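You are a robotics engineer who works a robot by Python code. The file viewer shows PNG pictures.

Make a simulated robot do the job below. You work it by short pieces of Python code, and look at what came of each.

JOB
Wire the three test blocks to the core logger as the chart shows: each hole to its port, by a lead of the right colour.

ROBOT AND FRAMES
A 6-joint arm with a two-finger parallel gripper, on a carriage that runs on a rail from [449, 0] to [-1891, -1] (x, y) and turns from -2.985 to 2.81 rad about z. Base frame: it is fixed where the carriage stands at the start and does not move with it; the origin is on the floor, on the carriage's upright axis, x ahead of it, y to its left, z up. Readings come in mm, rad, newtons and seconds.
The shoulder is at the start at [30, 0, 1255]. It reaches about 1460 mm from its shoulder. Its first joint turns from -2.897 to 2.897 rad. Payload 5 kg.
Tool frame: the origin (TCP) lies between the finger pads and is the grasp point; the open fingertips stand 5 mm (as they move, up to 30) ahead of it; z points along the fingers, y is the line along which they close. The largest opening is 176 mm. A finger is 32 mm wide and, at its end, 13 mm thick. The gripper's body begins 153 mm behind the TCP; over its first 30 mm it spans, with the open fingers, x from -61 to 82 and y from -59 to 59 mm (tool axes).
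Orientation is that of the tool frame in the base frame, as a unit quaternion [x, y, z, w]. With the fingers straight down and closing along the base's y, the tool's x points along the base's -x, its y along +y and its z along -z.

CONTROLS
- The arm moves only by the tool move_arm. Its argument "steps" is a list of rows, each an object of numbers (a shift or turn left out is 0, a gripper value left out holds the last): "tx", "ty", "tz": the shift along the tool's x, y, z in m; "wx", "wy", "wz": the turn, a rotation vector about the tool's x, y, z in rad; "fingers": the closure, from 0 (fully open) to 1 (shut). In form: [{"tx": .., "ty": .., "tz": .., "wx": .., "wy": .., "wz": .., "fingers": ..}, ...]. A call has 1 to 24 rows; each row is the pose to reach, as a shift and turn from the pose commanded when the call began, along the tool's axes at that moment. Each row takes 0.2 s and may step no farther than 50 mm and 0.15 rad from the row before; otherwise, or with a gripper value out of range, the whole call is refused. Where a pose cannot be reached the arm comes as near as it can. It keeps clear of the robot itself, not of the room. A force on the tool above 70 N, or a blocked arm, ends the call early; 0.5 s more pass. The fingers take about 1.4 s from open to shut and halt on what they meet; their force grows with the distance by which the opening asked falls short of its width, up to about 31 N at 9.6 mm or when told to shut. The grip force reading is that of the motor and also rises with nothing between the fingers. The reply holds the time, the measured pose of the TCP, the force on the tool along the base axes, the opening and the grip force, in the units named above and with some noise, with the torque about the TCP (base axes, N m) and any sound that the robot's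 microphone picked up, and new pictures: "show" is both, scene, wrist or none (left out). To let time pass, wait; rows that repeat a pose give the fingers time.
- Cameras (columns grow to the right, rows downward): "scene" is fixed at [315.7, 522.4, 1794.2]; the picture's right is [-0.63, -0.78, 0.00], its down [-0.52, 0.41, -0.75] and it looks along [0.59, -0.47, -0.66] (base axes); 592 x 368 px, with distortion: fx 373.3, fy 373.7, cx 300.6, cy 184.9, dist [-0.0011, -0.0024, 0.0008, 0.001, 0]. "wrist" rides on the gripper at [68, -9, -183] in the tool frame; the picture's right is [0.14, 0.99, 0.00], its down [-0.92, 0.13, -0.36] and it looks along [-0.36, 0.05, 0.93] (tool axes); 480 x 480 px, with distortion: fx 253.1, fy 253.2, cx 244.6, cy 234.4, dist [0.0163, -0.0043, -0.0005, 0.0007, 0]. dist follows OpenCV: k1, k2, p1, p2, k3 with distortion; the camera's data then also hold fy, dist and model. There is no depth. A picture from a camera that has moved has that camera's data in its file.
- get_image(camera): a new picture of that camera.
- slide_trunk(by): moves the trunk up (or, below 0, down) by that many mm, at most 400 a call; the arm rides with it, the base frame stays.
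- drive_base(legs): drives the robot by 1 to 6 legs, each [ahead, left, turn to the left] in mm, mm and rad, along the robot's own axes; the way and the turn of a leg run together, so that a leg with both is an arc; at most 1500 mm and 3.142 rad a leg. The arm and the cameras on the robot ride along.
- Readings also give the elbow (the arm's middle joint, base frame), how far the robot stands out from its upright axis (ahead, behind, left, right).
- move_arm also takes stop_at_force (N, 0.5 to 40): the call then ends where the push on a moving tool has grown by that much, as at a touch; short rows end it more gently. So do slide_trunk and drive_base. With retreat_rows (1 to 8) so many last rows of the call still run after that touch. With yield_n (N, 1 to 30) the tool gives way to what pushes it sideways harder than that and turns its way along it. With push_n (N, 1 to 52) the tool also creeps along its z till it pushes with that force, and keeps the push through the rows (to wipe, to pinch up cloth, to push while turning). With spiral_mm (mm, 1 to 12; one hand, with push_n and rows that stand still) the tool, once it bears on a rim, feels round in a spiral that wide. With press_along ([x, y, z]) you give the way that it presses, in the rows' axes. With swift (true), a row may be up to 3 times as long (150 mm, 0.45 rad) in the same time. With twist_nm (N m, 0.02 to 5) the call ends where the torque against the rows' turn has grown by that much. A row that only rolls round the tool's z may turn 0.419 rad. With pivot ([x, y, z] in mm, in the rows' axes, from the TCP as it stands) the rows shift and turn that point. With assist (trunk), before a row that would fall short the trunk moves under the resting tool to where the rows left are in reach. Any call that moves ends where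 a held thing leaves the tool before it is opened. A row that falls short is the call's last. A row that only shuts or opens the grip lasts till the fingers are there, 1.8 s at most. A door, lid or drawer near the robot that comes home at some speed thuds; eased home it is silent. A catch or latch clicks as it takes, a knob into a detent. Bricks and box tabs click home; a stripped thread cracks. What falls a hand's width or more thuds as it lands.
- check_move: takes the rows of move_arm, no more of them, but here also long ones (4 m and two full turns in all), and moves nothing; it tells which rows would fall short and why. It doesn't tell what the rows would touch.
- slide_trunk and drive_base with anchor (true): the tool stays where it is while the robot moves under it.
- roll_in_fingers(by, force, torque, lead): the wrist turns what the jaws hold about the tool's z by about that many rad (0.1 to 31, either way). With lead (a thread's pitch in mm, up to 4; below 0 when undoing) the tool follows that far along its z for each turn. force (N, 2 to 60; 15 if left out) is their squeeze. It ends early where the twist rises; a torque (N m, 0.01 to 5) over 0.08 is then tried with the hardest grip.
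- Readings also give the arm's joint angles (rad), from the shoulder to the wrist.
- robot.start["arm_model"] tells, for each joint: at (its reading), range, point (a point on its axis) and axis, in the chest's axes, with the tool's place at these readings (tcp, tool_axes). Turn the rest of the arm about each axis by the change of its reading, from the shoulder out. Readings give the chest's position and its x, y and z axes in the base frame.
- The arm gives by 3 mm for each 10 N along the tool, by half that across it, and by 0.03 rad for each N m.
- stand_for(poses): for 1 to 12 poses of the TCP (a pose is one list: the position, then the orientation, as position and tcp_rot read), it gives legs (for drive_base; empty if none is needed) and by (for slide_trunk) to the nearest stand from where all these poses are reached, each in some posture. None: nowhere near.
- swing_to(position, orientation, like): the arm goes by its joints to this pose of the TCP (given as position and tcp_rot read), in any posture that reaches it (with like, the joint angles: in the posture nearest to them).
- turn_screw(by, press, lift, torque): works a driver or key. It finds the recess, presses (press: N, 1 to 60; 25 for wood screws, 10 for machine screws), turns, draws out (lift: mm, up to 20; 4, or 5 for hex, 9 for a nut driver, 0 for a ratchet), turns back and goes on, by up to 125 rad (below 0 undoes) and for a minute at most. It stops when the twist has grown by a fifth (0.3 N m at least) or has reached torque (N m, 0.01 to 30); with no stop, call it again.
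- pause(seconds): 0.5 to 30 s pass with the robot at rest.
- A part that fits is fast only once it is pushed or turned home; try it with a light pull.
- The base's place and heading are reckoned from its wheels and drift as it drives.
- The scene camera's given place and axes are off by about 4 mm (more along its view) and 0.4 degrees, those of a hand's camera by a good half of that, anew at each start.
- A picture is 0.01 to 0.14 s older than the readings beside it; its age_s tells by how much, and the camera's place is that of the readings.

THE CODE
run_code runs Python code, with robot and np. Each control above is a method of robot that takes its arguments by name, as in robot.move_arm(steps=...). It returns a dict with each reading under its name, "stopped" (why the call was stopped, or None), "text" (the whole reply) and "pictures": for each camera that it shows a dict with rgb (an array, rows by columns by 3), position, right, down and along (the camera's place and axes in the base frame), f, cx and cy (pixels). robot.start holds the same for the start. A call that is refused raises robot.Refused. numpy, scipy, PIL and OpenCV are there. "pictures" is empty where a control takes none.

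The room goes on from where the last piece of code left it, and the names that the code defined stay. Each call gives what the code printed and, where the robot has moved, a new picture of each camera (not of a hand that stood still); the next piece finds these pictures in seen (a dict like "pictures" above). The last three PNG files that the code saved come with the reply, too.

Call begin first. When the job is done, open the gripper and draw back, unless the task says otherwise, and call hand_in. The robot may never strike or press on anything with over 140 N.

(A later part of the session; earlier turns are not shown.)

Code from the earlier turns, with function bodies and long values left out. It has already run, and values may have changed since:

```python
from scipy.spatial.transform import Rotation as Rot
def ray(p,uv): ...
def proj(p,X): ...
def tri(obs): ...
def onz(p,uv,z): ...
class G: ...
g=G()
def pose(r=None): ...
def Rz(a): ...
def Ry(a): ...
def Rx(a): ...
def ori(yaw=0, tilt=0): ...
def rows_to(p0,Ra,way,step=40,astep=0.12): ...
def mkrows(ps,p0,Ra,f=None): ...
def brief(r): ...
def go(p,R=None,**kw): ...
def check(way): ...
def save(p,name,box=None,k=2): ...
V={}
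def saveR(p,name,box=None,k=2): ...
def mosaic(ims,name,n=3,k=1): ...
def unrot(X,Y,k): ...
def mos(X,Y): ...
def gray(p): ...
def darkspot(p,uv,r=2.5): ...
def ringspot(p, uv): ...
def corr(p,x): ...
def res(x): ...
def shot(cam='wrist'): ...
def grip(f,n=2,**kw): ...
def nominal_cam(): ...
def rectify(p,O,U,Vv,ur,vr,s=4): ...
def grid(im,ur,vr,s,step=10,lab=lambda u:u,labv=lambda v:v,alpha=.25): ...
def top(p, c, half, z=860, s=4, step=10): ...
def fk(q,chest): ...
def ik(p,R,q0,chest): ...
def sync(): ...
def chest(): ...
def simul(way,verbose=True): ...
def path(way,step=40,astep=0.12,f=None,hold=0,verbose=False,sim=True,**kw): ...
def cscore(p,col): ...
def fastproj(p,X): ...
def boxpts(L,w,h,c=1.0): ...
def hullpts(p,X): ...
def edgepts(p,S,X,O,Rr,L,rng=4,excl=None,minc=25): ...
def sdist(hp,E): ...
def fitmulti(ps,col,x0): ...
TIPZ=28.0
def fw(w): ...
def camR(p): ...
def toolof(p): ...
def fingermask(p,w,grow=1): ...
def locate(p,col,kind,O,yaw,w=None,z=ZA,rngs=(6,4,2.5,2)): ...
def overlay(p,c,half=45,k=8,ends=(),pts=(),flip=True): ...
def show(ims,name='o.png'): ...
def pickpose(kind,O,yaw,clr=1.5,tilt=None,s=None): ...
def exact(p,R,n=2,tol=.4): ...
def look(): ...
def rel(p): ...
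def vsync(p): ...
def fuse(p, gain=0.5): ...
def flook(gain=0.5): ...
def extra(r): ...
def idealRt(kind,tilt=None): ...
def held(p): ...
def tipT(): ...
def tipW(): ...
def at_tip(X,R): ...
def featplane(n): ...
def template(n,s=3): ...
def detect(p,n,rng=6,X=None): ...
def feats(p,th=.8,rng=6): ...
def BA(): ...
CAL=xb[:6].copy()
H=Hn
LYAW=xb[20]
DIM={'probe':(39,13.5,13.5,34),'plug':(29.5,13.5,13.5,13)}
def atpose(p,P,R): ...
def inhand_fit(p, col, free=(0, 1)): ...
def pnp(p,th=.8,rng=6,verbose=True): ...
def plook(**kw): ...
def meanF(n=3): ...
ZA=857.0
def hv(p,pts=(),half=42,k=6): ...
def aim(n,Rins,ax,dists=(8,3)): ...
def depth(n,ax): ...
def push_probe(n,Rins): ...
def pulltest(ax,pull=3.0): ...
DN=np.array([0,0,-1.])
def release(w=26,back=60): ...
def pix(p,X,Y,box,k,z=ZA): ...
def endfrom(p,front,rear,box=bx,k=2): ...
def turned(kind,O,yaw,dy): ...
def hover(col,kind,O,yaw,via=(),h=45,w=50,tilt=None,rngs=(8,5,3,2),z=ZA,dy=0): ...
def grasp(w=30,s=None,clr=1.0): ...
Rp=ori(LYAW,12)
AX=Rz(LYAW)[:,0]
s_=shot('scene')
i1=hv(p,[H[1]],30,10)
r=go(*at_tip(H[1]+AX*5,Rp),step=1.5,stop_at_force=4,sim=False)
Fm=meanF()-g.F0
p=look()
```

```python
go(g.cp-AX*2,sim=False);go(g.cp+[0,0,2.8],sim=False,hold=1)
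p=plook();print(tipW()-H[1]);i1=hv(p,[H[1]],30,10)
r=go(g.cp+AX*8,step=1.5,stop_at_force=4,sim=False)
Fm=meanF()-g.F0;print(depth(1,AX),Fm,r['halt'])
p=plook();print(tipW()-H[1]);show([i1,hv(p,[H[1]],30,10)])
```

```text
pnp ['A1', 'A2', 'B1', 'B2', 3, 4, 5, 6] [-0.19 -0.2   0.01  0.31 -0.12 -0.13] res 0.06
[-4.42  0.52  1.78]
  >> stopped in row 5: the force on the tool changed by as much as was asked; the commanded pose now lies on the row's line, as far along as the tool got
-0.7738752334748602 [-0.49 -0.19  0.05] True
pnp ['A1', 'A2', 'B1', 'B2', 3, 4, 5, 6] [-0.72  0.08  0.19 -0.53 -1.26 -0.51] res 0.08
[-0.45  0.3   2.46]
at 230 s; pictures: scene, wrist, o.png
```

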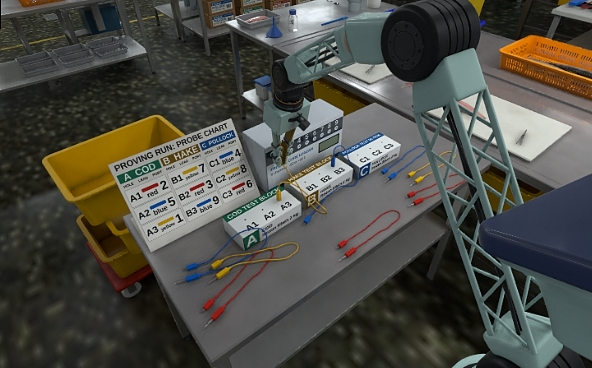

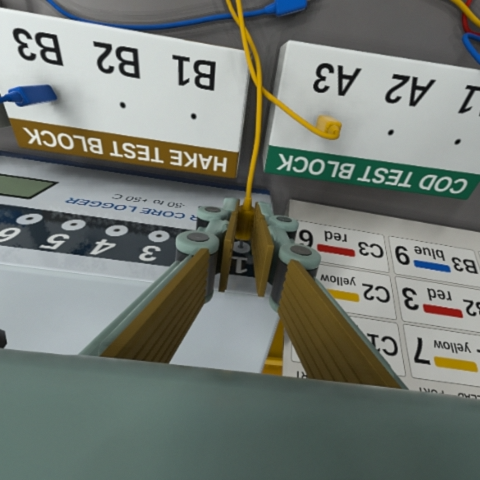

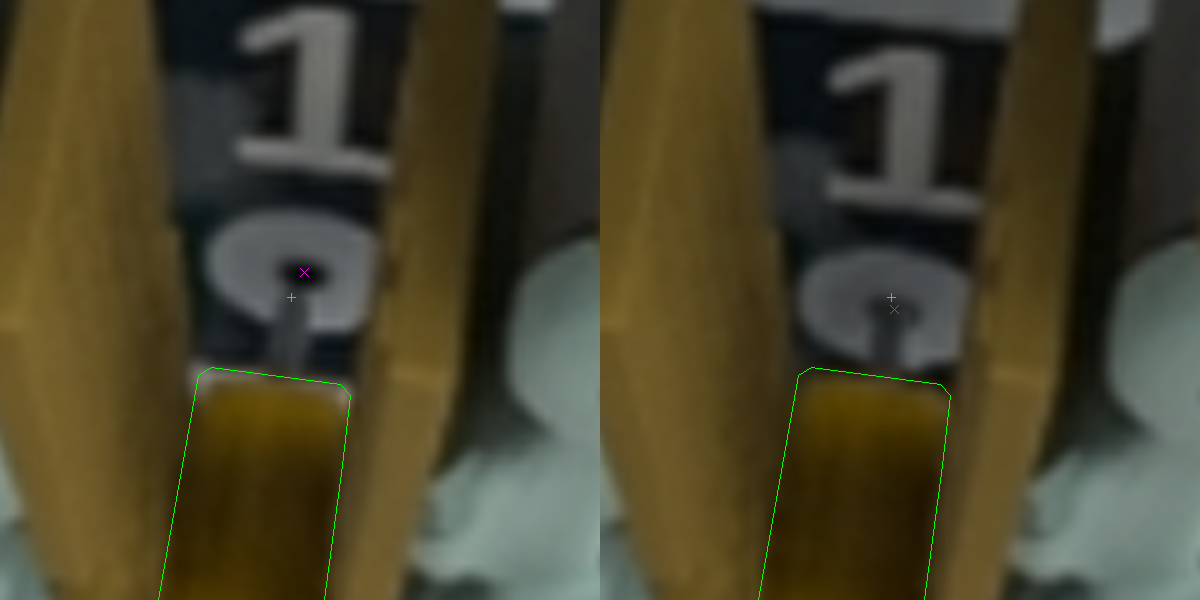

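```python
for i in range(4):
    go(g.cp+AX*1,sim=False);Fm=meanF(4)-g.F0;print(round(depth(1,AX),1),Fm,g.last['position'],g.last['ft_torque'])
    if -Fm@AX>6:break
p=plook();print(tipW()-H[1]);show([hv(p,[],25,14)])
```

```text
0.6 [-1.12 -0.29  0.11] [1159.1, -57.0, 1027.3] [0.0, 0.03, 0.01]
1.6 [-1.92 -0.32  0.1 ] [1160.3, -56.5, 1027.5] [-0.02, 0.08, -0.04]
2.6 [-3.19 -0.15 -0.03] [1160.9, -56.7, 1027.3] [0.01, 0.14, -0.03]
3.6 [-1.23 -0.19 -0.22] [1162.7, -55.6, 1026.0] [0.0, 0.03, 0.02]
pnp ['A1', 'A2', 'B1', 'B2', 3, 4, 5, 6] [-0.4  -0.02 -0.36  0.28 -0.73 -0.02] res 0.04
[3.43 0.42 2.5 ]
at 236 s; pictures: scene, wrist, o.png
```

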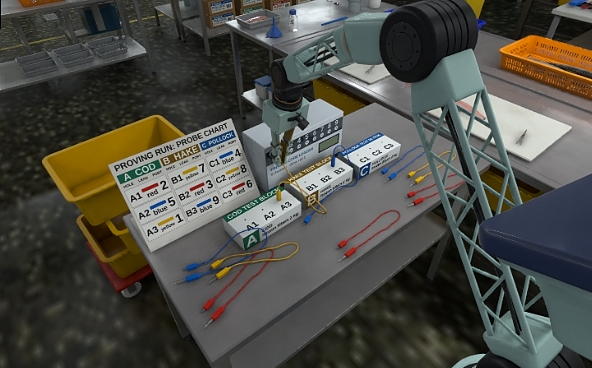

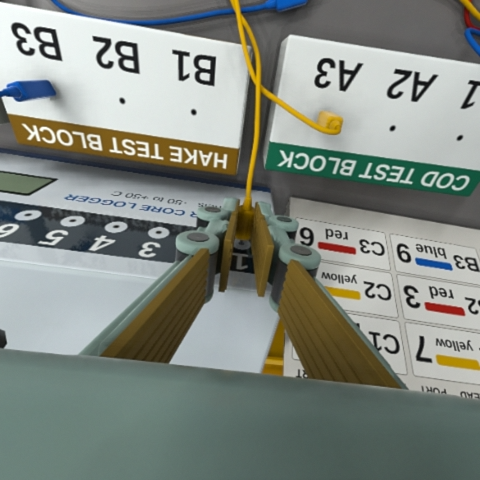

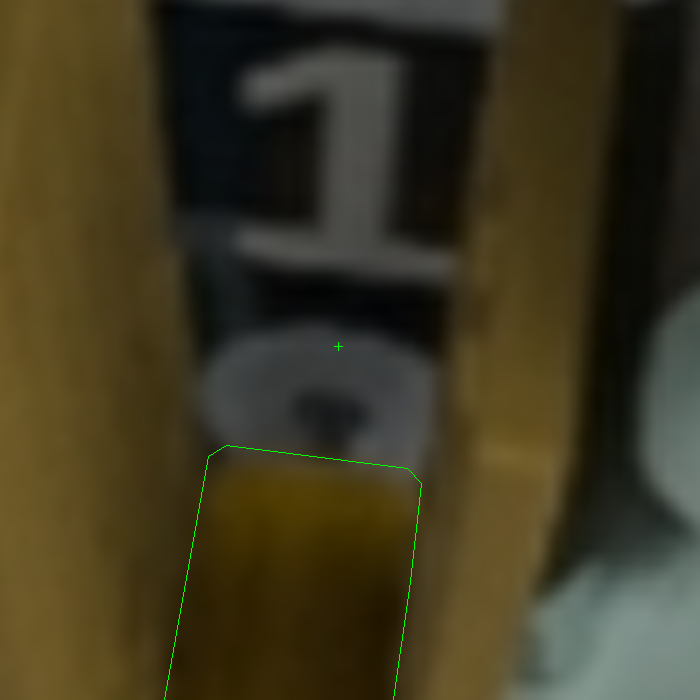

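```python
def push_on(n,ax,fmax=13,dmax=20,stp=1.5):
    snap=False;Fm=meanF()-g.F0
    for i in range(20):
        lat=Fm-ax*(Fm@ax);lat=lat*.2 if np.linalg.norm(lat)>1.5 else lat*0
        r=go(g.cp+ax*stp+np.clip(lat,-.6,.6),sim=False);snap|='snap' in r['text'] or 'click' in r['text']
        Fm=meanF()-g.F0;snap|='snap' in g.last['text'] or 'click' in g.last['text']
        print('  ',round(depth(n,ax),1),Fm,end=';')
        if -Fm@ax>fmax or depth(n,ax)>dmax:break
    print('\n snap',snap,g.last['position']);g.Fm=Fm
    return snap
ok=push_on(1,AX)
p=plook();print(tipW()-H[1]);show([hv(p,[],30,10)])
```

```text
4.9 [-3.    0.98 -0.08];   6.4 [-4.5   0.05  0.27];   7.9 [-6.79  0.89  0.69];   9.4 [-9.32  0.29  0.99];   10.9 [-7.16  0.67  0.44];  >> heard: snap
   12.4 [-7.23  1.52  1.32];   13.9 [-11.73  -0.15   1.61];   15.4 [-15.87   0.31   1.19];
 snap True [1170.6, -56.3, 1026.4]
pnp ['A1', 'A2', 'B1', 'B2', 3, 4, 5, 6] [-0.21 -1.   -1.34  5.58  0.96  0.04] res 0.07
[11.27  0.66  2.33]
at 246 s; pictures: scene, wrist, o.png
```

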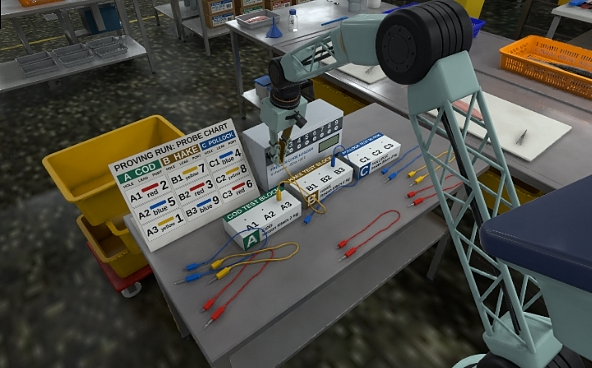

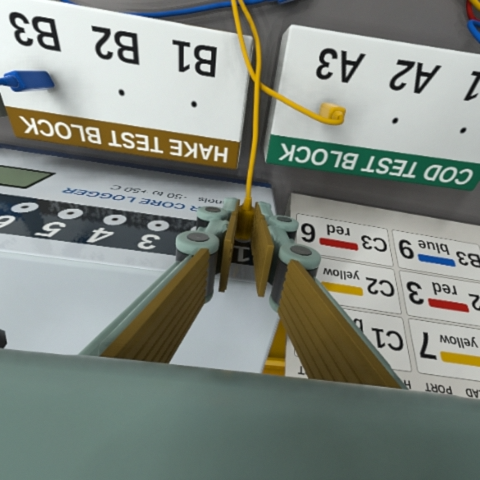

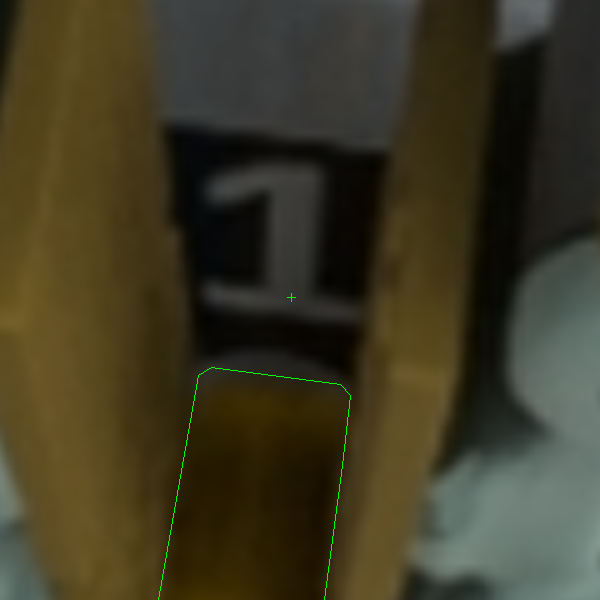

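```python
if pulltest(AX):
    grip(fw(24));go(g.cp+[-8,0,50],step=12);print(brief(g.last))
    path([([1040,-80,1110],ori(0,15)),([980,-100,1070],ori(0,15))],hold=1)
    grip(fw(150));p=plook();saveR(p,'w.png',(0,0,480,400),2)
```

```text
pull 3.2 moved 0.4
 reseat 4.8
t=253.9 p=[1163.0, -54.8, 1077.1] F=[0.3, -0.2, 0.0] T=[0.06, -0.02, 0.04] w=24.0 gf=0.1 stop=None
pnp ['B1', 'B2', 'C1', 2, 3, 4, 5, 6, 7, 8] [-0.51  0.39  1.28 -2.98 -0.08  1.15] res 0.16
at 258 s; pictures: scene, wrist, w.png
```

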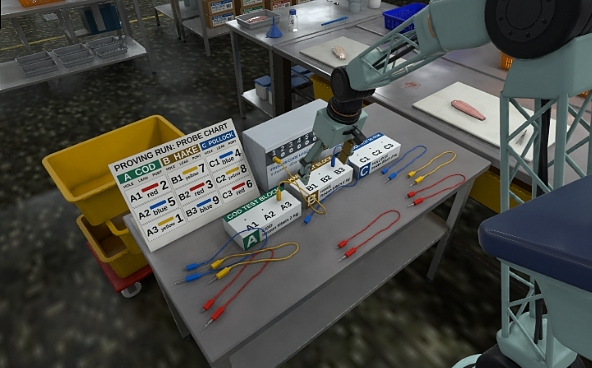

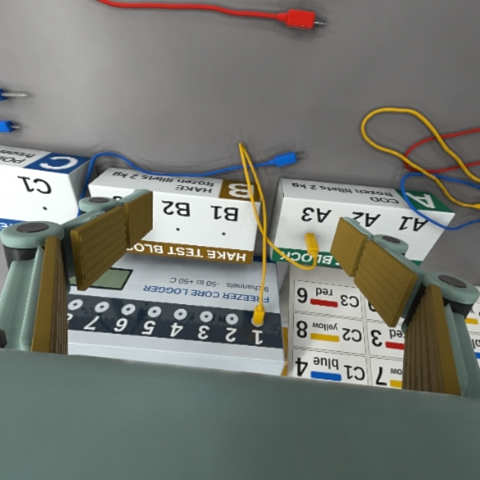

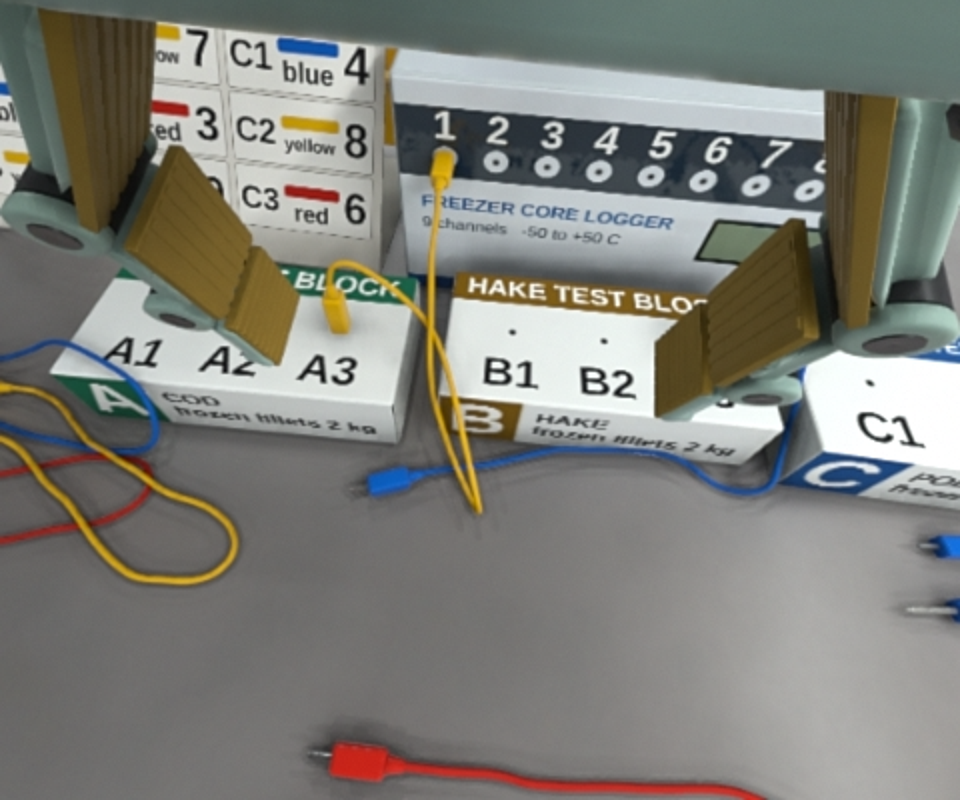

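```python
VC={k:pnp(corr(V[k],CAL),verbose=False) for k in 'abcdef'}
show([top(VC['d'],(1090,75),(90,135),915,3,20),top(VC['c'],(1105,-190),(90,135),915,3,20)],'t.png')
show([top(VC['b'],(1100,-455),(90,135),915,3,20),top(p,(1005,-60),(60,90),850,4.5,10)],'u.png')
```

```text
at 258 s; pictures: t.png, u.png
```

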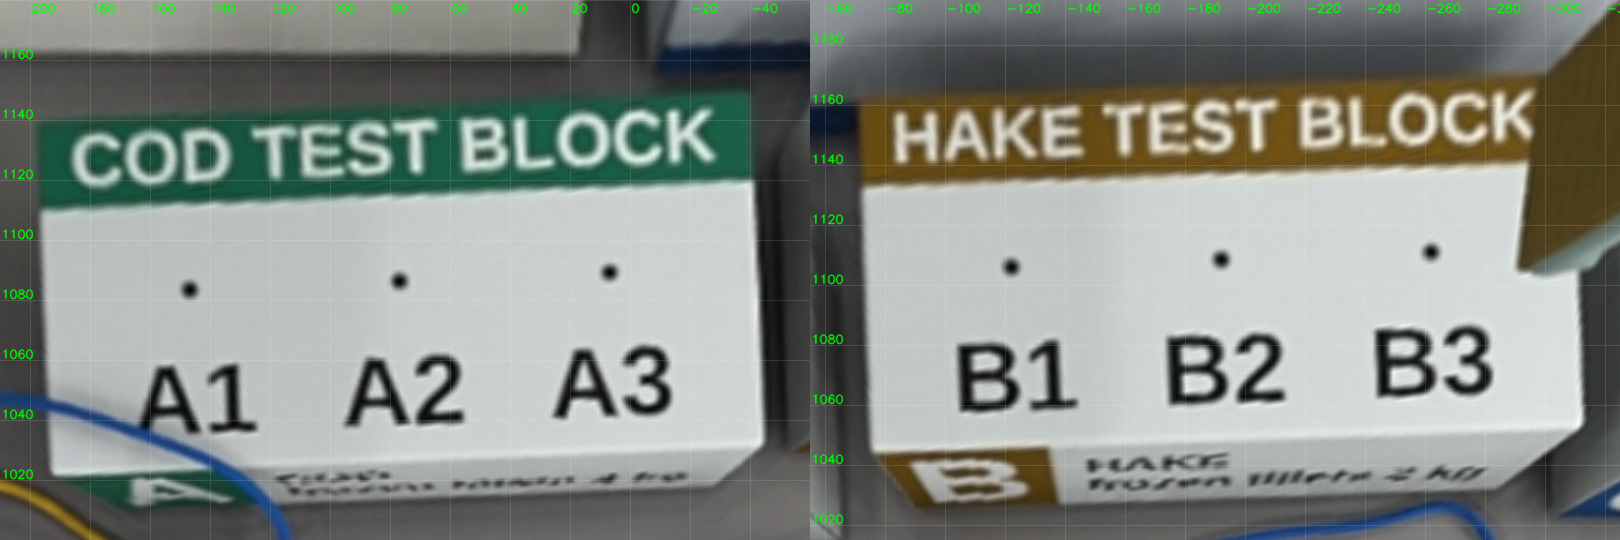

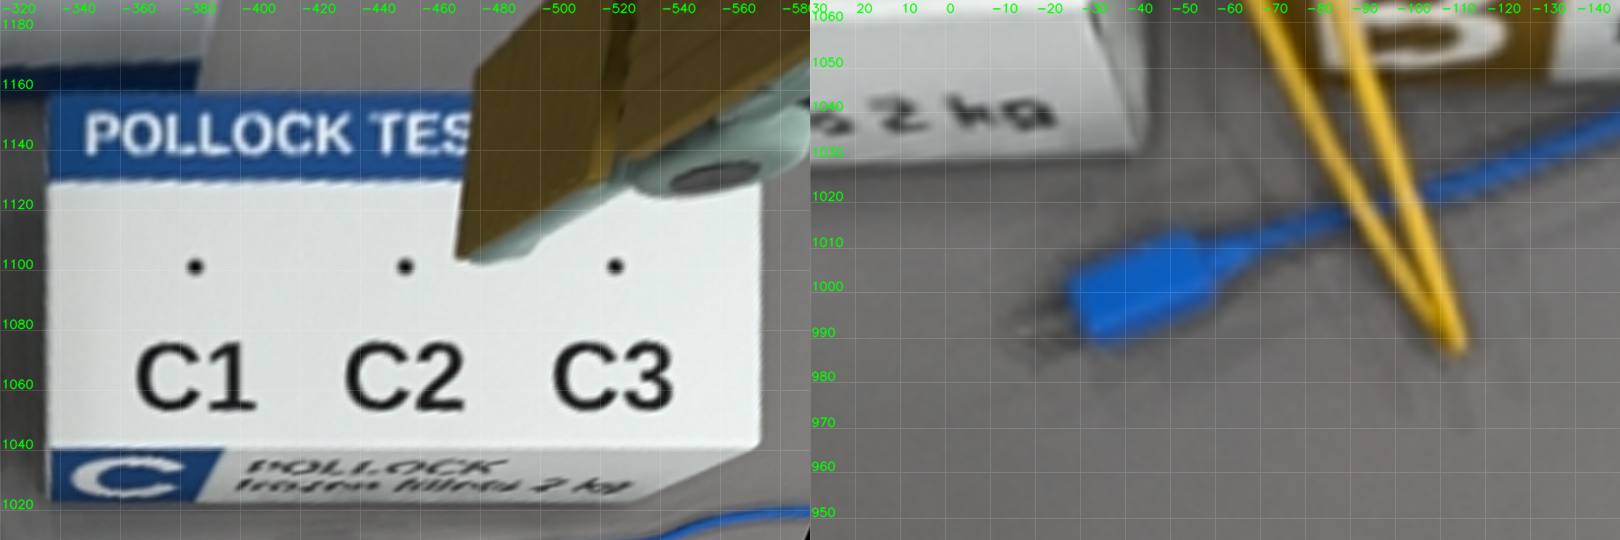

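```python
BOX={b:(np.r_[H[b+'2'][:2],882.5],Rz(y),np.array([60,120,32.5])) for b,y in zip('ABC',(2.36,2.0,.07))}
BOX['log']=(np.r_[H[5][:2],952]+AX*69,Rz(LYAW),np.array([70,200,104]))
BOX['chart']=(np.array([1240,215,990.]),Ry(18),np.array([8,215,155]))
def add_end(n):
    if isinstance(n,str):BOX['e'+n]=(H[n]+[0,0,25],np.eye(3),np.array([9,9,25]))
    else:BOX['e%d'%n]=(H[n]-AX*20,Rz(LYAW),np.array([20,7,7]))
add_end('B3');add_end('A3');add_end(1)
def handpts(w):
    P=[]
    xs=np.linspace(-16,16,5)
    for sg in(1,-1):
        for x in xs:
            for y in(0,13):
                for z in np.linspace(-60,28,12):P.append([x,sg*(w/2+y),z])
            for (yc,zc) in((19,-9),(20,-61)):
                for a in np.arange(0,6.28,.5):P.append([x*18/16,sg*(w/2+yc+9.7*np.cos(a)),zc+9.7*np.sin(a)])
            for t in np.linspace(0,1,8):P.append([x,sg*((w/2+30)*(1-t)+52*t),-61-92*t])
    for x in np.linspace(-61,100,9):
        for y in np.linspace(-59,59,7):
            for z in(-153,-185,-220,-260):P.append([x if z<-160 else min(x,82),y,z])
    for z in np.linspace(-270,-400,5):
        for a in np.arange(0,6.28,.5):P.append([70*np.cos(a),70*np.sin(a),z])
    return np.array(P,float)+[0,g.yoff,0]
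def clear(P,R,w,skip=()):
    X=P+handpts(w)@R.T;o={}
    for n,(c,Rb,h) in BOX.items():
        if n in skip:continue
        q=np.abs((X-c)@Rb)-h;o[n]=(np.linalg.norm(np.maximum(q,0),axis=1)+np.minimum(q.max(1),0)).min()
    n=min(o,key=o.get);return n,round(o[n],1),round(X[:,2].min()-850,1)
def clearpath(way,w,skip=()):
    c=[clear(p,R,w,skip) for p,R in rows_to(g.cp,g.cR,way,10,.06)]
    return min(c,key=lambda t:t[1])[:2],min(t[2] for t in c)
Ob,yb,q=locate(p,'blue','plug',[992.6,-31,ZA],114);print(Ob,yb,q)
def rolled(O,yaw,roll,w,ahead,clr=1):
    d=Rz(yaw)[:,0];R=Rot.from_rotvec(d*np.radians(roll)).as_matrix()@ori(yaw,0)
    C=np.array([O[0],O[1],850.5+clr+(w/2+13)*abs(np.sin(np.radians(roll)))])+d*ahead
    return C-R@np.array([0,g.yoff,TIPZ]),R
for roll in(0,-6,-10,-14):
    for ahead in(4,0,-6):
        print(roll,ahead,clear(*rolled(Ob,yb,roll,22,ahead),22))
```

```text
[992.99 -31.29 857.  ] 112.19259220704167 (np.float64(0.2), 40)
0 4 ('A', np.float64(-4.3), np.float64(1.5))
0 0 ('A', np.float64(-5.6), np.float64(1.5))
0 -6 ('A', np.float64(-6.6), np.float64(1.5))
-6 4 ('A', np.float64(-0.4), np.float64(1.5))
-6 0 ('A', np.float64(-1.8), np.float64(1.5))
-6 -6 ('A', np.float64(-3.8), np.float64(1.5))
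-10 4 ('A', np.float64(2.4), np.float64(1.5))
-10 0 ('A', np.float64(1.0), np.float64(1.5))
-10 -6 ('A', np.float64(-1.0), np.float64(1.5))
-14 4 ('A', np.float64(5.3), np.float64(1.5))
-14 0 ('A', np.float64(3.9), np.float64(1.5))
-14 -6 ('A', np.float64(1.9), np.float64(1.5))
at 258 s; pictures: none, as the robot has not moved
```

```python
P,R=rolled(Ob,yb,-13,22,2)
path([([950,-30,1050],ori(60,0)),(P+[-10,0,100],R),(P+[0,0,45],R)],f=fw(36),hold=2)
p=plook();Ob,yb,q=locate(p,'blue','plug',Ob,yb,36);print(Ob,yb,q);i1=overlay(p,proj(p,Ob),50,6,[('plug',Ob,Rz(yb))])
P,R=rolled(Ob,yb,-13,22,2,clr=0)
go(P+[0,0,40],R,f=fw(22),hold=2)
r=go(P+[0,0,-1],R,step=3,stop_at_force=3);print(g.cp-P,r['halt'])
p=flook();show([i1,overlay(p,proj(p,Ob),50,6,[('plug',Ob,Rz(yb))])])
```

```text
pnp ['A1', 'A2', 'B1'] [-1.92  0.09 -0.87  0.66 -3.65 -3.15] res 0.06
[993.71 -32.19 857.  ] 112.70489826410636 (np.float64(0.24), 58)
  >> stopped in row 14: the force on the tool changed by as much as was asked; the commanded pose now lies on the row's line, as far along as the tool got
[-1.84 -0.12 -1.56] True
at 267 s; pictures: scene, wrist, o.png
```

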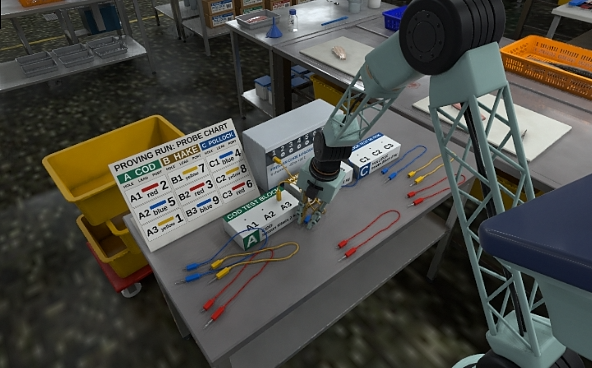

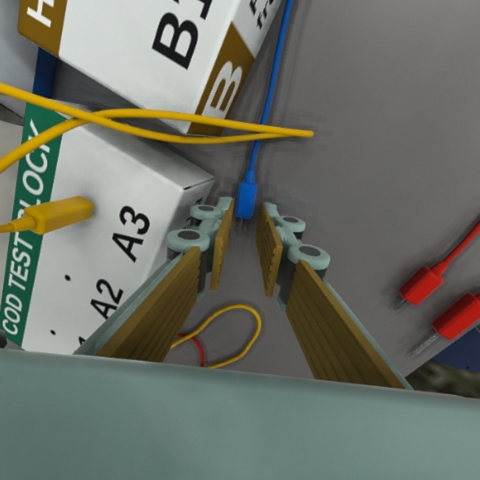

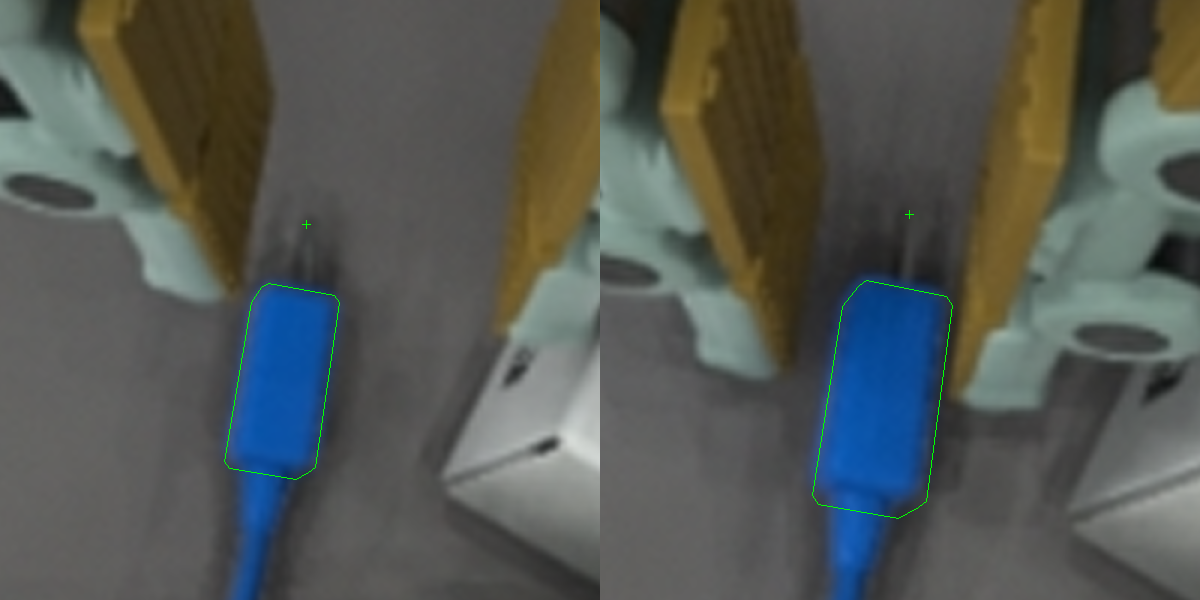

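```python
go(g.cp+[0,0,1],sim=False);r=grip(1.0);print(brief(r))
z0=g.cp[2]
go(g.cp+[-25,-5,3],step=8)
Rv=ori(100,0)
path([([920,-60,z0+4],ori(yb,0)),([900,-130,z0+4],Rv),([905,-200,z0+4],Rv)],step=15,astep=.06,hold=1)
p=flook();print(brief(g.last));saveR(p,'w.png',(0,0,480,400),2)
```

```text
t=268.6 p=[986.5, -31.5, 884.6] F=[0.3, 1.0, 0.6] T=[-0.03, -0.02, 0.07] w=14.8 gf=30.2 stop=None
t=273.5 p=[904.8, -198.9, 888.0] F=[-0.6, 0.3, -0.3] T=[-0.01, 0.0, 0.0] w=14.8 gf=30.1 stop=None
at 274 s; pictures: scene, wrist, w.png
```

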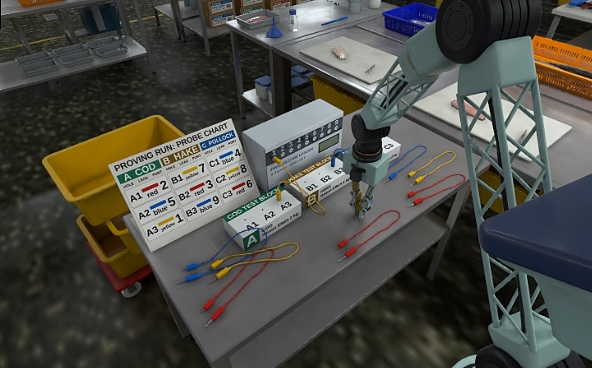

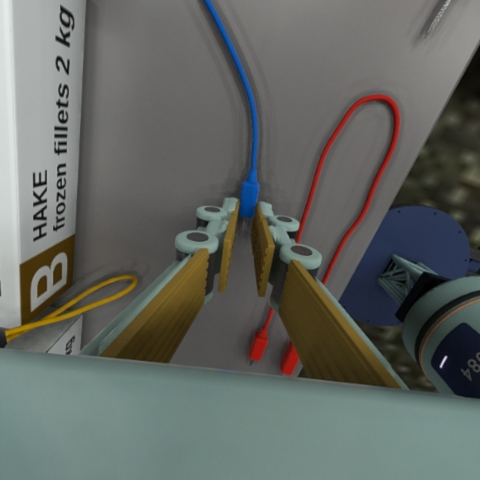

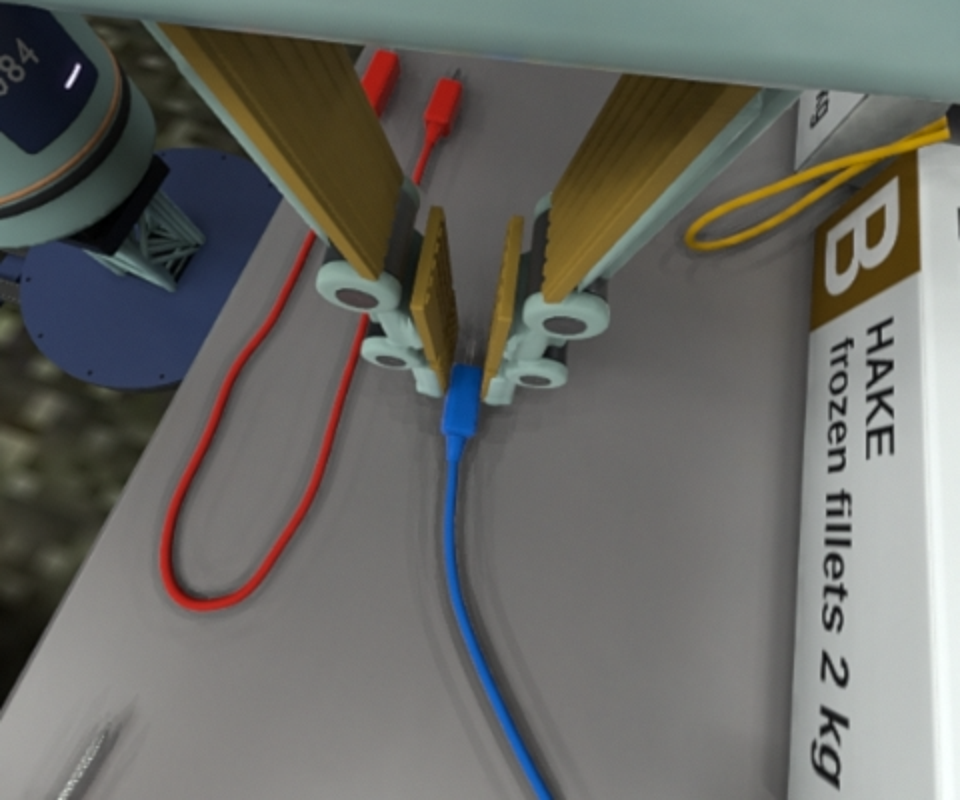

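```python
go([g.cp[0],g.cp[1],882.5],step=3,stop_at_force=3);grip(fw(34));go(g.cp+[0,0,40]);p=flook()
O,yaw,q=locate(p,'blue','plug',[g.cp[0],g.cp[1]-2,ZA],100,34,rngs=(8,5,3,2));print(O,yaw,q)
i1=hover('blue','plug',O,yaw,h=35,w=40);i2=grasp();show([i1,i2])
```

```text
>> stopped in row 2: the force on the tool changed by as much as was asked; the commanded pose now lies on the row's line, as far along as the tool got
[ 892.17 -204.39  857.  ] 133.17885129343387 (np.float64(0.31), 60)
hover [ 892.35 -205.3   857.  ] 134.0 (np.float64(0.35), 59)
near [ 892.43 -204.51  857.  ] 133.9 (np.float64(0.28), 62)
  >> stopped in row 5: the force on the tool changed by as much as was asked; the commanded pose now lies on the row's line, as far along as the tool got
touch True 0.7
Ot [-19.89   0.32  29.7 ] 134.2 (np.float64(0.28), 65)
t=284.0 p=[910.1, -222.6, 881.9] F=[-0.1, 0.6, 0.1] T=[0.01, -0.03, 0.01] w=14.0 gf=30.5 stop=None (array([0.18, 0.06]), array([-20.07,   0.86,  29.74]), np.float64(0.19), 69)
at 284 s; pictures: scene, wrist, o.png
```

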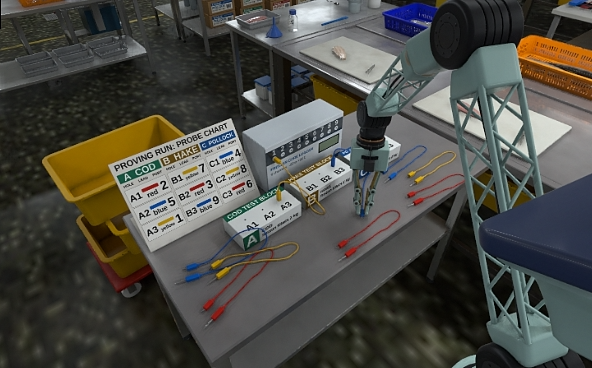

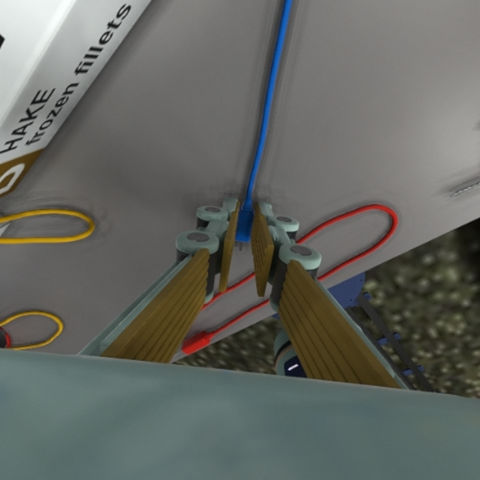

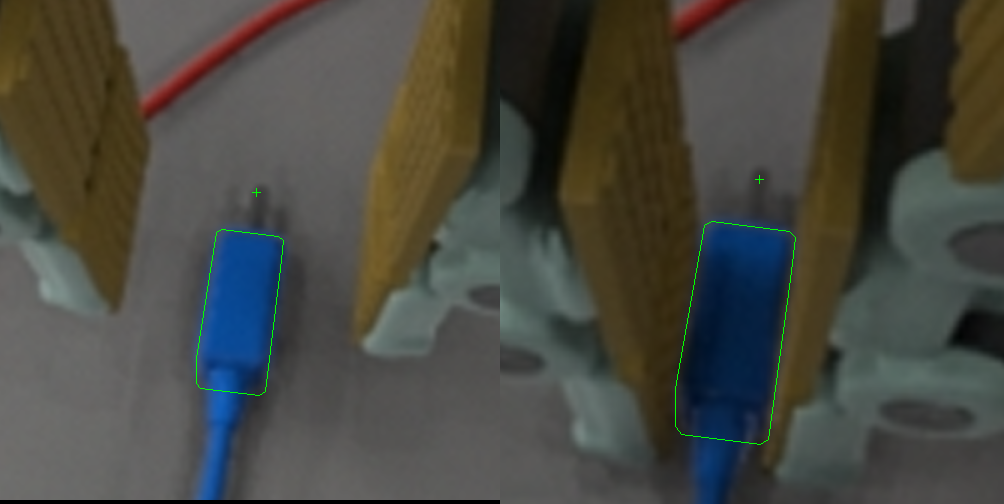

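```python
go(g.cp+[0,0,50],step=20)
way=[([900,-190,1000],ori(90,12)),([900,-130,1030],ori(40,12)),at_tip([940,-80,1010],Rp),at_tip([1000,-210,1045],Rp),at_tip([1100,-330,1050],Rp),at_tip(H[9]-AX*45+[0,0,20],Rp),at_tip(H[9]-AX*25+[0,0,1],Rp)]
print(clearpath(way,14))
path(way,step=20,hold=1)
p=plook();print(brief(g.last),tipW()-H[9])
show([hv(p,[H[9]],40,7)])
```

```text
(('log', np.float64(41.2)), np.float64(56.4))
pnp ['B1', 'B2', 'C1', 'C2', 'C3', 3, 4, 5, 6, 9] [-1.43 -0.8  -0.89  0.19 -0.21 -0.56] res 0.17
t=295.1 p=[1141.0, -363.6, 1024.4] F=[0.4, -0.4, 0.4] T=[-0.02, 0.0, -0.01] w=14.0 gf=31.3 stop=None [-26.16  -2.93   1.18]
at 295 s; pictures: scene, wrist, o.png
```

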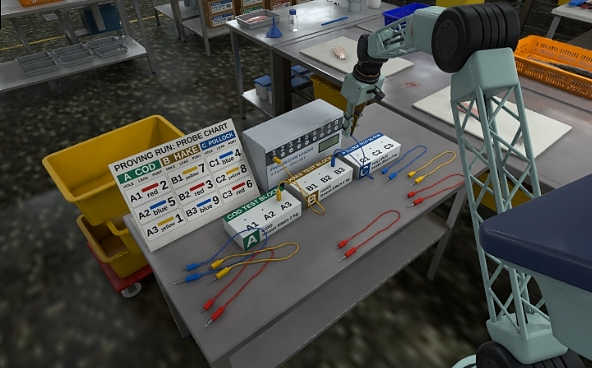

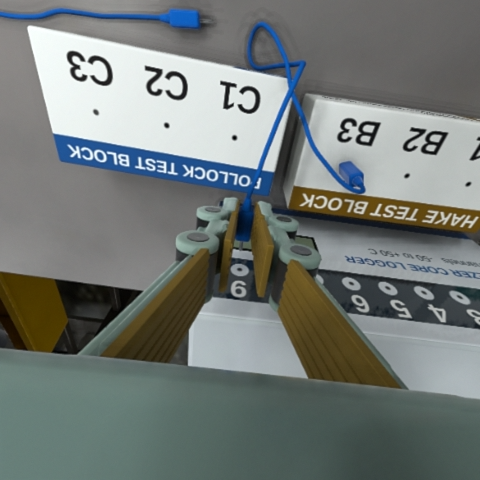

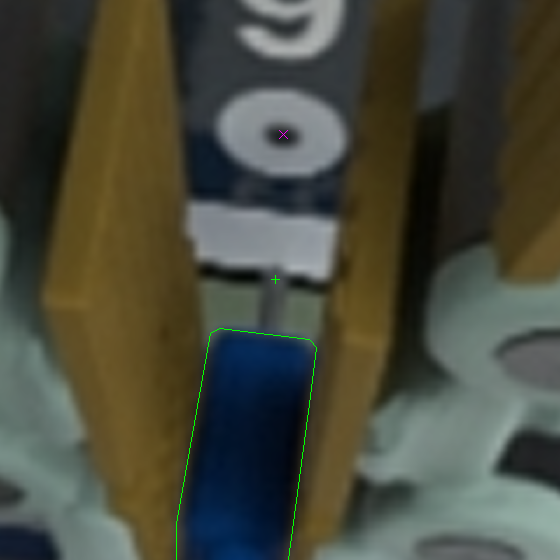

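```python
DIM['plug']=(29.5,13.5,13.5,14.5)
def enter_plug(n,dz=0.5):
    off=np.array([0,0,dz])
    for d in (10,4):
        go(*at_tip(H[n]+off-AX*d,Rp),step=10,hold=1);p=plook(verbose=False);print(' aim',d,tipW()-H[n])
    i1=hv(p,[H[n]],28,10)
    g.F0=meanF(4)
    go(*at_tip(H[n]+off-AX*3,Rp),sim=False)
    for i in range(7):
        go(g.cp+AX*(1.5 if i else 2),sim=False);Fm=meanF()-g.F0;print('  ',round(depth(n,AX),1),Fm,end=';')
        if -Fm@AX>5.5:break
    p=pnp(fuse(look(),0),verbose=False);P,R=toolof(p);d=(P+R@tipT()-H[n]);print('\n seen',d)
    return d@AX>2.2,[i1,hv(p,[H[n]],28,10)]
ok,ii=enter_plug(9);print(ok);show(ii)
```

```text
aim 10 [-10.31   0.46   0.68]
 aim 4 [-3.47 -0.57  1.71]
   -1.0 [ 0.15 -0.29  0.31];   0.5 [-0.23 -0.19  0.44];   2.0 [-0.98 -0.91  0.93];   3.5 [-2.47 -0.61  0.35];   5.0 [-2.   -2.36 -0.03];   6.5 [-2.19 -1.47  0.17];   8.0 [-4.04 -0.59  0.43];
 seen [7.29 0.09 0.18]
True
at 308 s; pictures: scene, wrist, o.png
```

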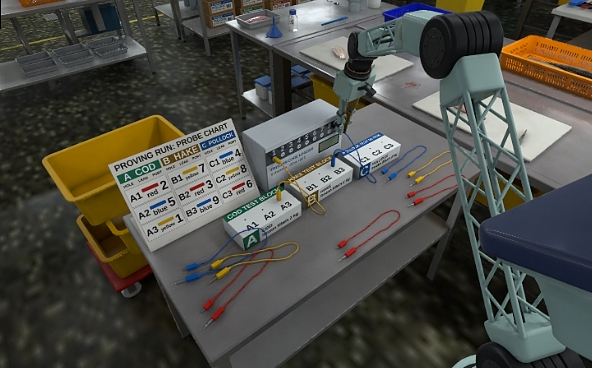

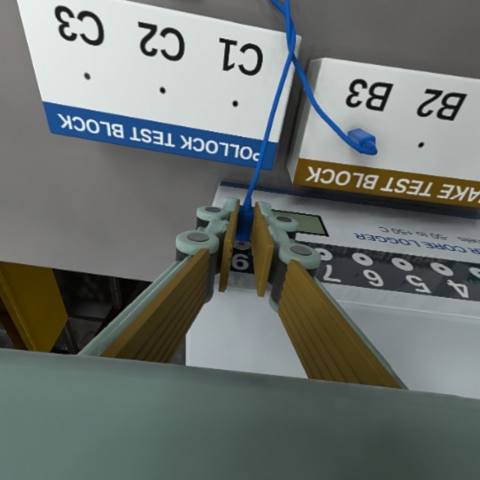

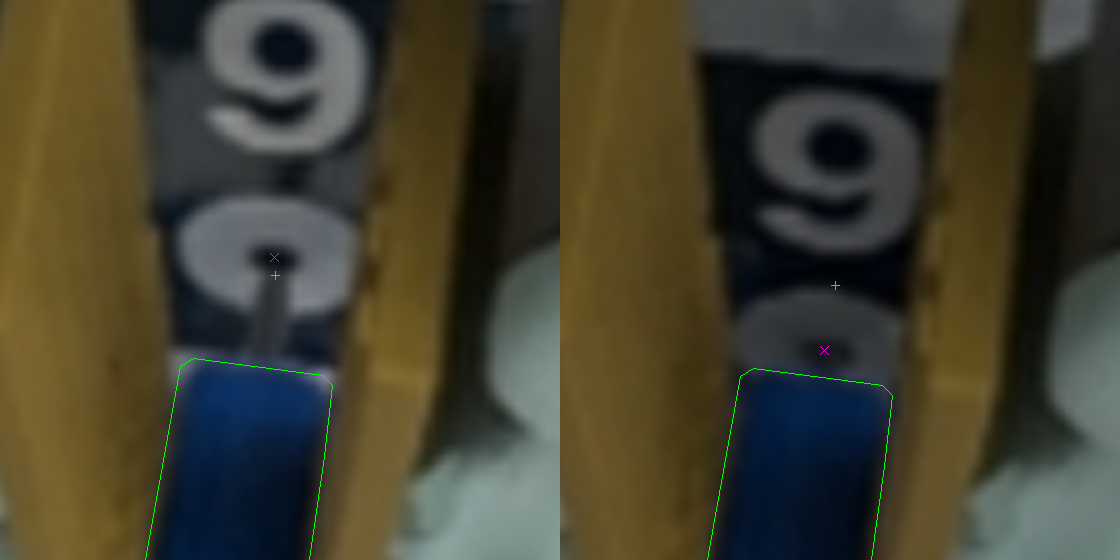

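```python
def finish_plug(n):
    ok=push_on(n,AX,dmax=22)
    if not(ok and pulltest(AX)): raise RuntimeError('not home')
    grip(fw(23));go(g.cp+[-8,0,55],step=12);print(' released',brief(g.last));add_end(n)
finish_plug(9)
path([([1040,-330,1110],ori(0,12)),([960,-250,1080],ori(0,10))],hold=1,f=fw(120))
p=plook();saveR(p,'w.png',(0,0,480,400),2)
i1=hover('red','probe',(805,-42),92,via=[([860,-100,1020],ori(-88,-10))]);show([i1])
```

```text
9.5 [-5.32 -1.17  0.03];   11.0 [-7.62 -1.46  0.24];   12.5 [-8.59 -1.25  0.57];  >> heard: snap
   14.0 [-6.7  -2.33  0.65];   15.5 [-7.9  -0.73  1.18];   17.0 [-11.4    0.53   1.49];   18.5 [-17.99  -1.51   1.71];
 snap True [1179.2, -359.0, 1024.5]
 pull 3.0 moved 0.5
 reseat 4.3
 released t=324.2 p=[1171.7, -359.2, 1080.1] F=[0.1, -0.6, 0.3] T=[0.0, 0.04, -0.02] w=22.7 gf=0.1 stop=None
pnp ['A2', 'B1', 'B2', 2, 3, 4, 5, 6, 7, 8] [ 0.35  0.32  1.01 -0.51 -1.71  0.82] res 0.15
hover [803.02 -42.89 857.  ] 91.9 (np.float64(0.21), 74)
at 331 s; pictures: scene, wrist, w.png, o.png
```

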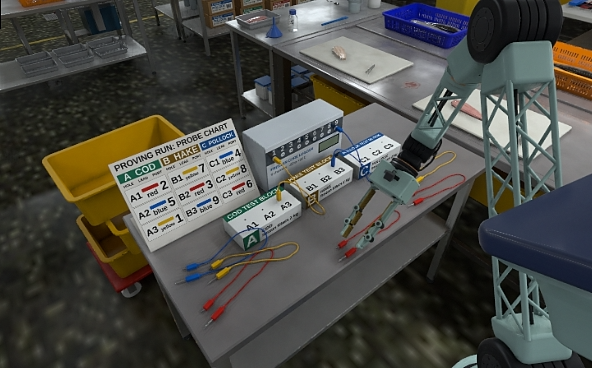

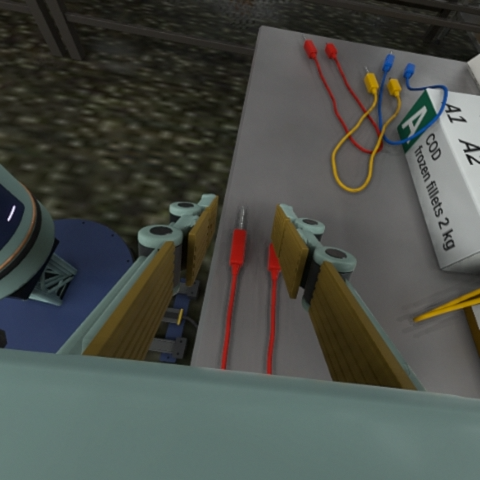

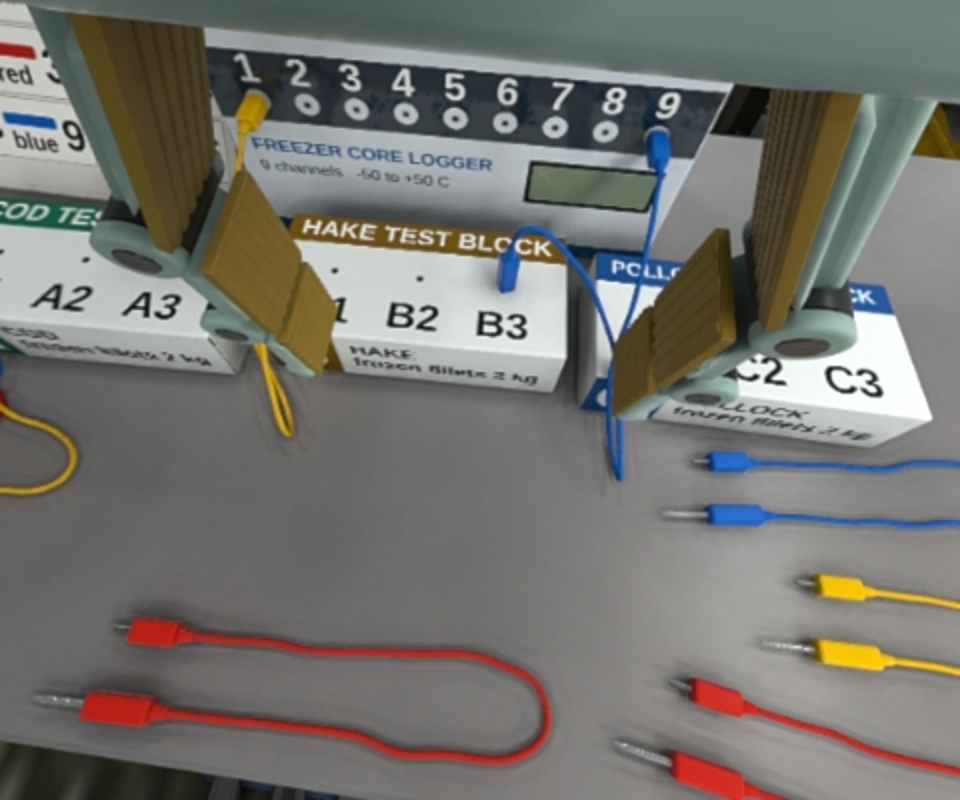

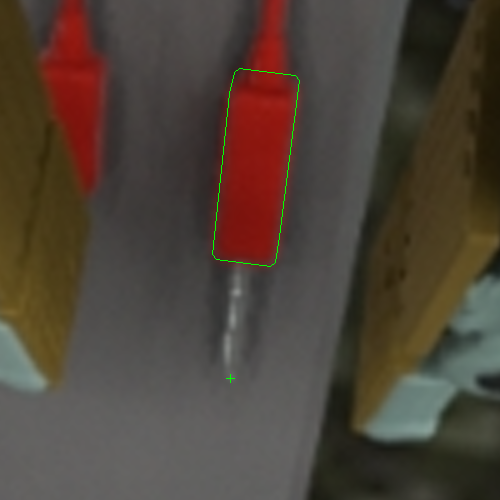

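```python
i1=grasp()
go(g.cp+[0,0,60],step=20)
Rins=ori(-70,40)
way=[at_tip([890,-110,945],ori(-80,-5)),at_tip([990,-170,955],Rins),at_tip(H['B2']+[-20,0,32],Rins),at_tip(H['B2']+[0,0,22],Rins)]
print(clearpath(way,14))
path(way,step=20,astep=.1,hold=1)
p=plook();p=aim('B2',Rins,DN);print(brief(g.last))
show([i1,hv(p,[H['B2']],36,7)])
```

```text
near [803.7  -41.95 857.  ] 91.5 (np.float64(0.23), 81)
  >> stopped in row 5: the force on the tool changed by as much as was asked; the commanded pose now lies on the row's line, as far along as the tool got
touch True -0.7
Ot [ 6.04  1.03 45.24] 91.5 (np.float64(0.18), 81)
t=336.8 p=[803.6, -80.9, 882.1] F=[0.1, 0.1, -0.7] T=[0.0, 0.0, 0.01] w=14.0 gf=30.2 stop=None (array([ 0.2 , -0.21]), array([ 6.17,  0.59, 45.39]), np.float64(0.43), 68)
(('eB3', np.float64(59.9)), np.float64(65.7))
pnp ['B1', 'B2', 2, 3, 4] [-0.76 -0.25 -0.05  0.38 -0.95  0.09] res 0.13
pnp ['B1', 'B2', 2, 3, 4] [-0.51  0.82  0.05 -0.97 -0.5   2.02] res 0.12
 aim 8 [ 0.52 -1.12  9.62]
pnp ['B1', 'B2', 2, 3, 4, 8] [-0.07 -0.73 -0.48 -1.23 -0.66 -2.7 ] res 0.13
 aim 3 [-0.41  0.83  2.54]
t=346.3 p=[1100.6, -167.8, 989.3] F=[-0.4, 0.0, -0.1] T=[0.03, 0.02, 0.04] w=14.0 gf=31.1 stop=None
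at 346 s; pictures: scene, wrist, o.png
```

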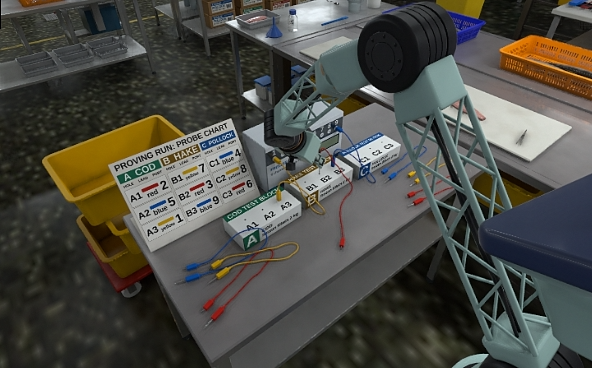

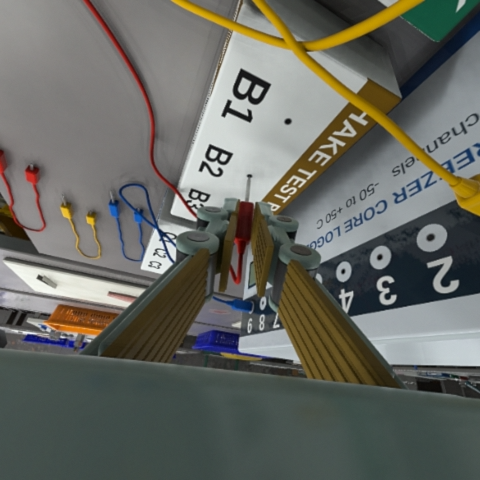

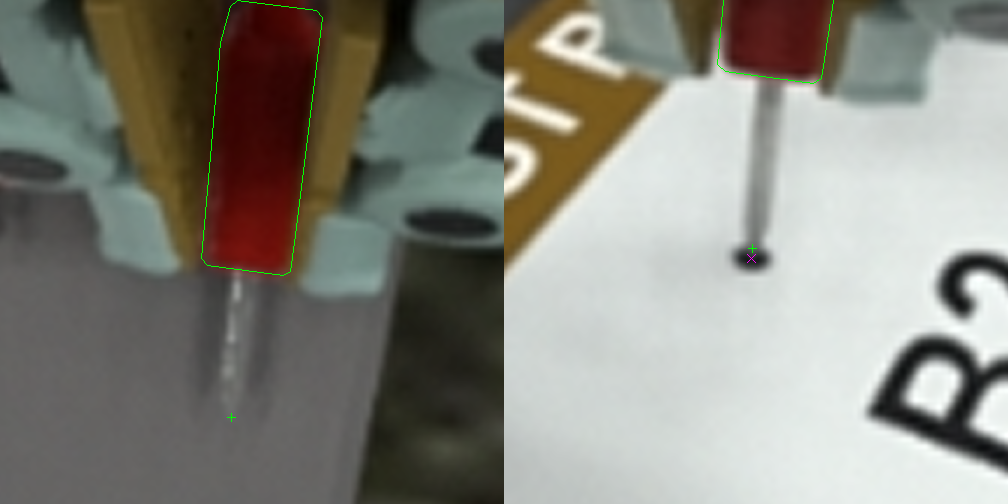

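```python
def finish_probe(n,Rins,back=60):
    ok=push_probe(n,Rins)
    if not(ok and pulltest(DN)): raise RuntimeError('not home')
    release(back=back);add_end(n)
finish_probe('B2',Rins)
path([(g.cp+[-40,10,60],ori(-65,20)),([950,-100,1080],ori(-30,5))],hold=1,f=fw(150))
p=plook();saveR(p,'w.png',(0,0,480,400),2)
path([([960,100,1080],ori(-30,0)),([985,220,960],ori(-60,0))],hold=1);pa=flook()
path([([985,280,960],ori(-90,-30))],hold=1);pb=flook()
show([top(pa,(990,230),(130,190),857,3,20)],'t.png');saveR(pb,'w2.png',(0,0,480,400),2)
```

```text
in 11.0 [-1.5   1.08  2.25] False
   15.0 [-0.74  0.42  1.82];   19.0 [-0.2   0.27  3.75];   23.0 [-2.13  0.95  8.61];   27.0 [-0.54  2.43  6.33];   29.0 [0.98 0.68 6.7 ];   31.0 [1.18 0.18 6.65];  >> heard: snap
   33.0 [ 1.59 -0.25  6.97];   35.0 [-0.53  1.06  8.56];   37.0 [-1.6   1.16 13.69];   39.0 [ 0.2  -0.53 18.88];
 snap True [1100.2, -168.5, 955.4]
 pull -0.3 moved 0.3
 reseat 5.6
Traceback (most recent call last):
  File "code50", line 6, in <module>
    finish_probe('B2',Rins)
    ~~~~~~~~~~~~^^^^^^^^^^^
  File "code50", line 4, in finish_probe
    if not(ok and pulltest(DN)): raise RuntimeError('not home')
                                 ^^^^^^^^^^^^^^^^^^^^^^^^^^^^^^
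RuntimeError: not home
at 369 s; pictures: scene, wrist
```

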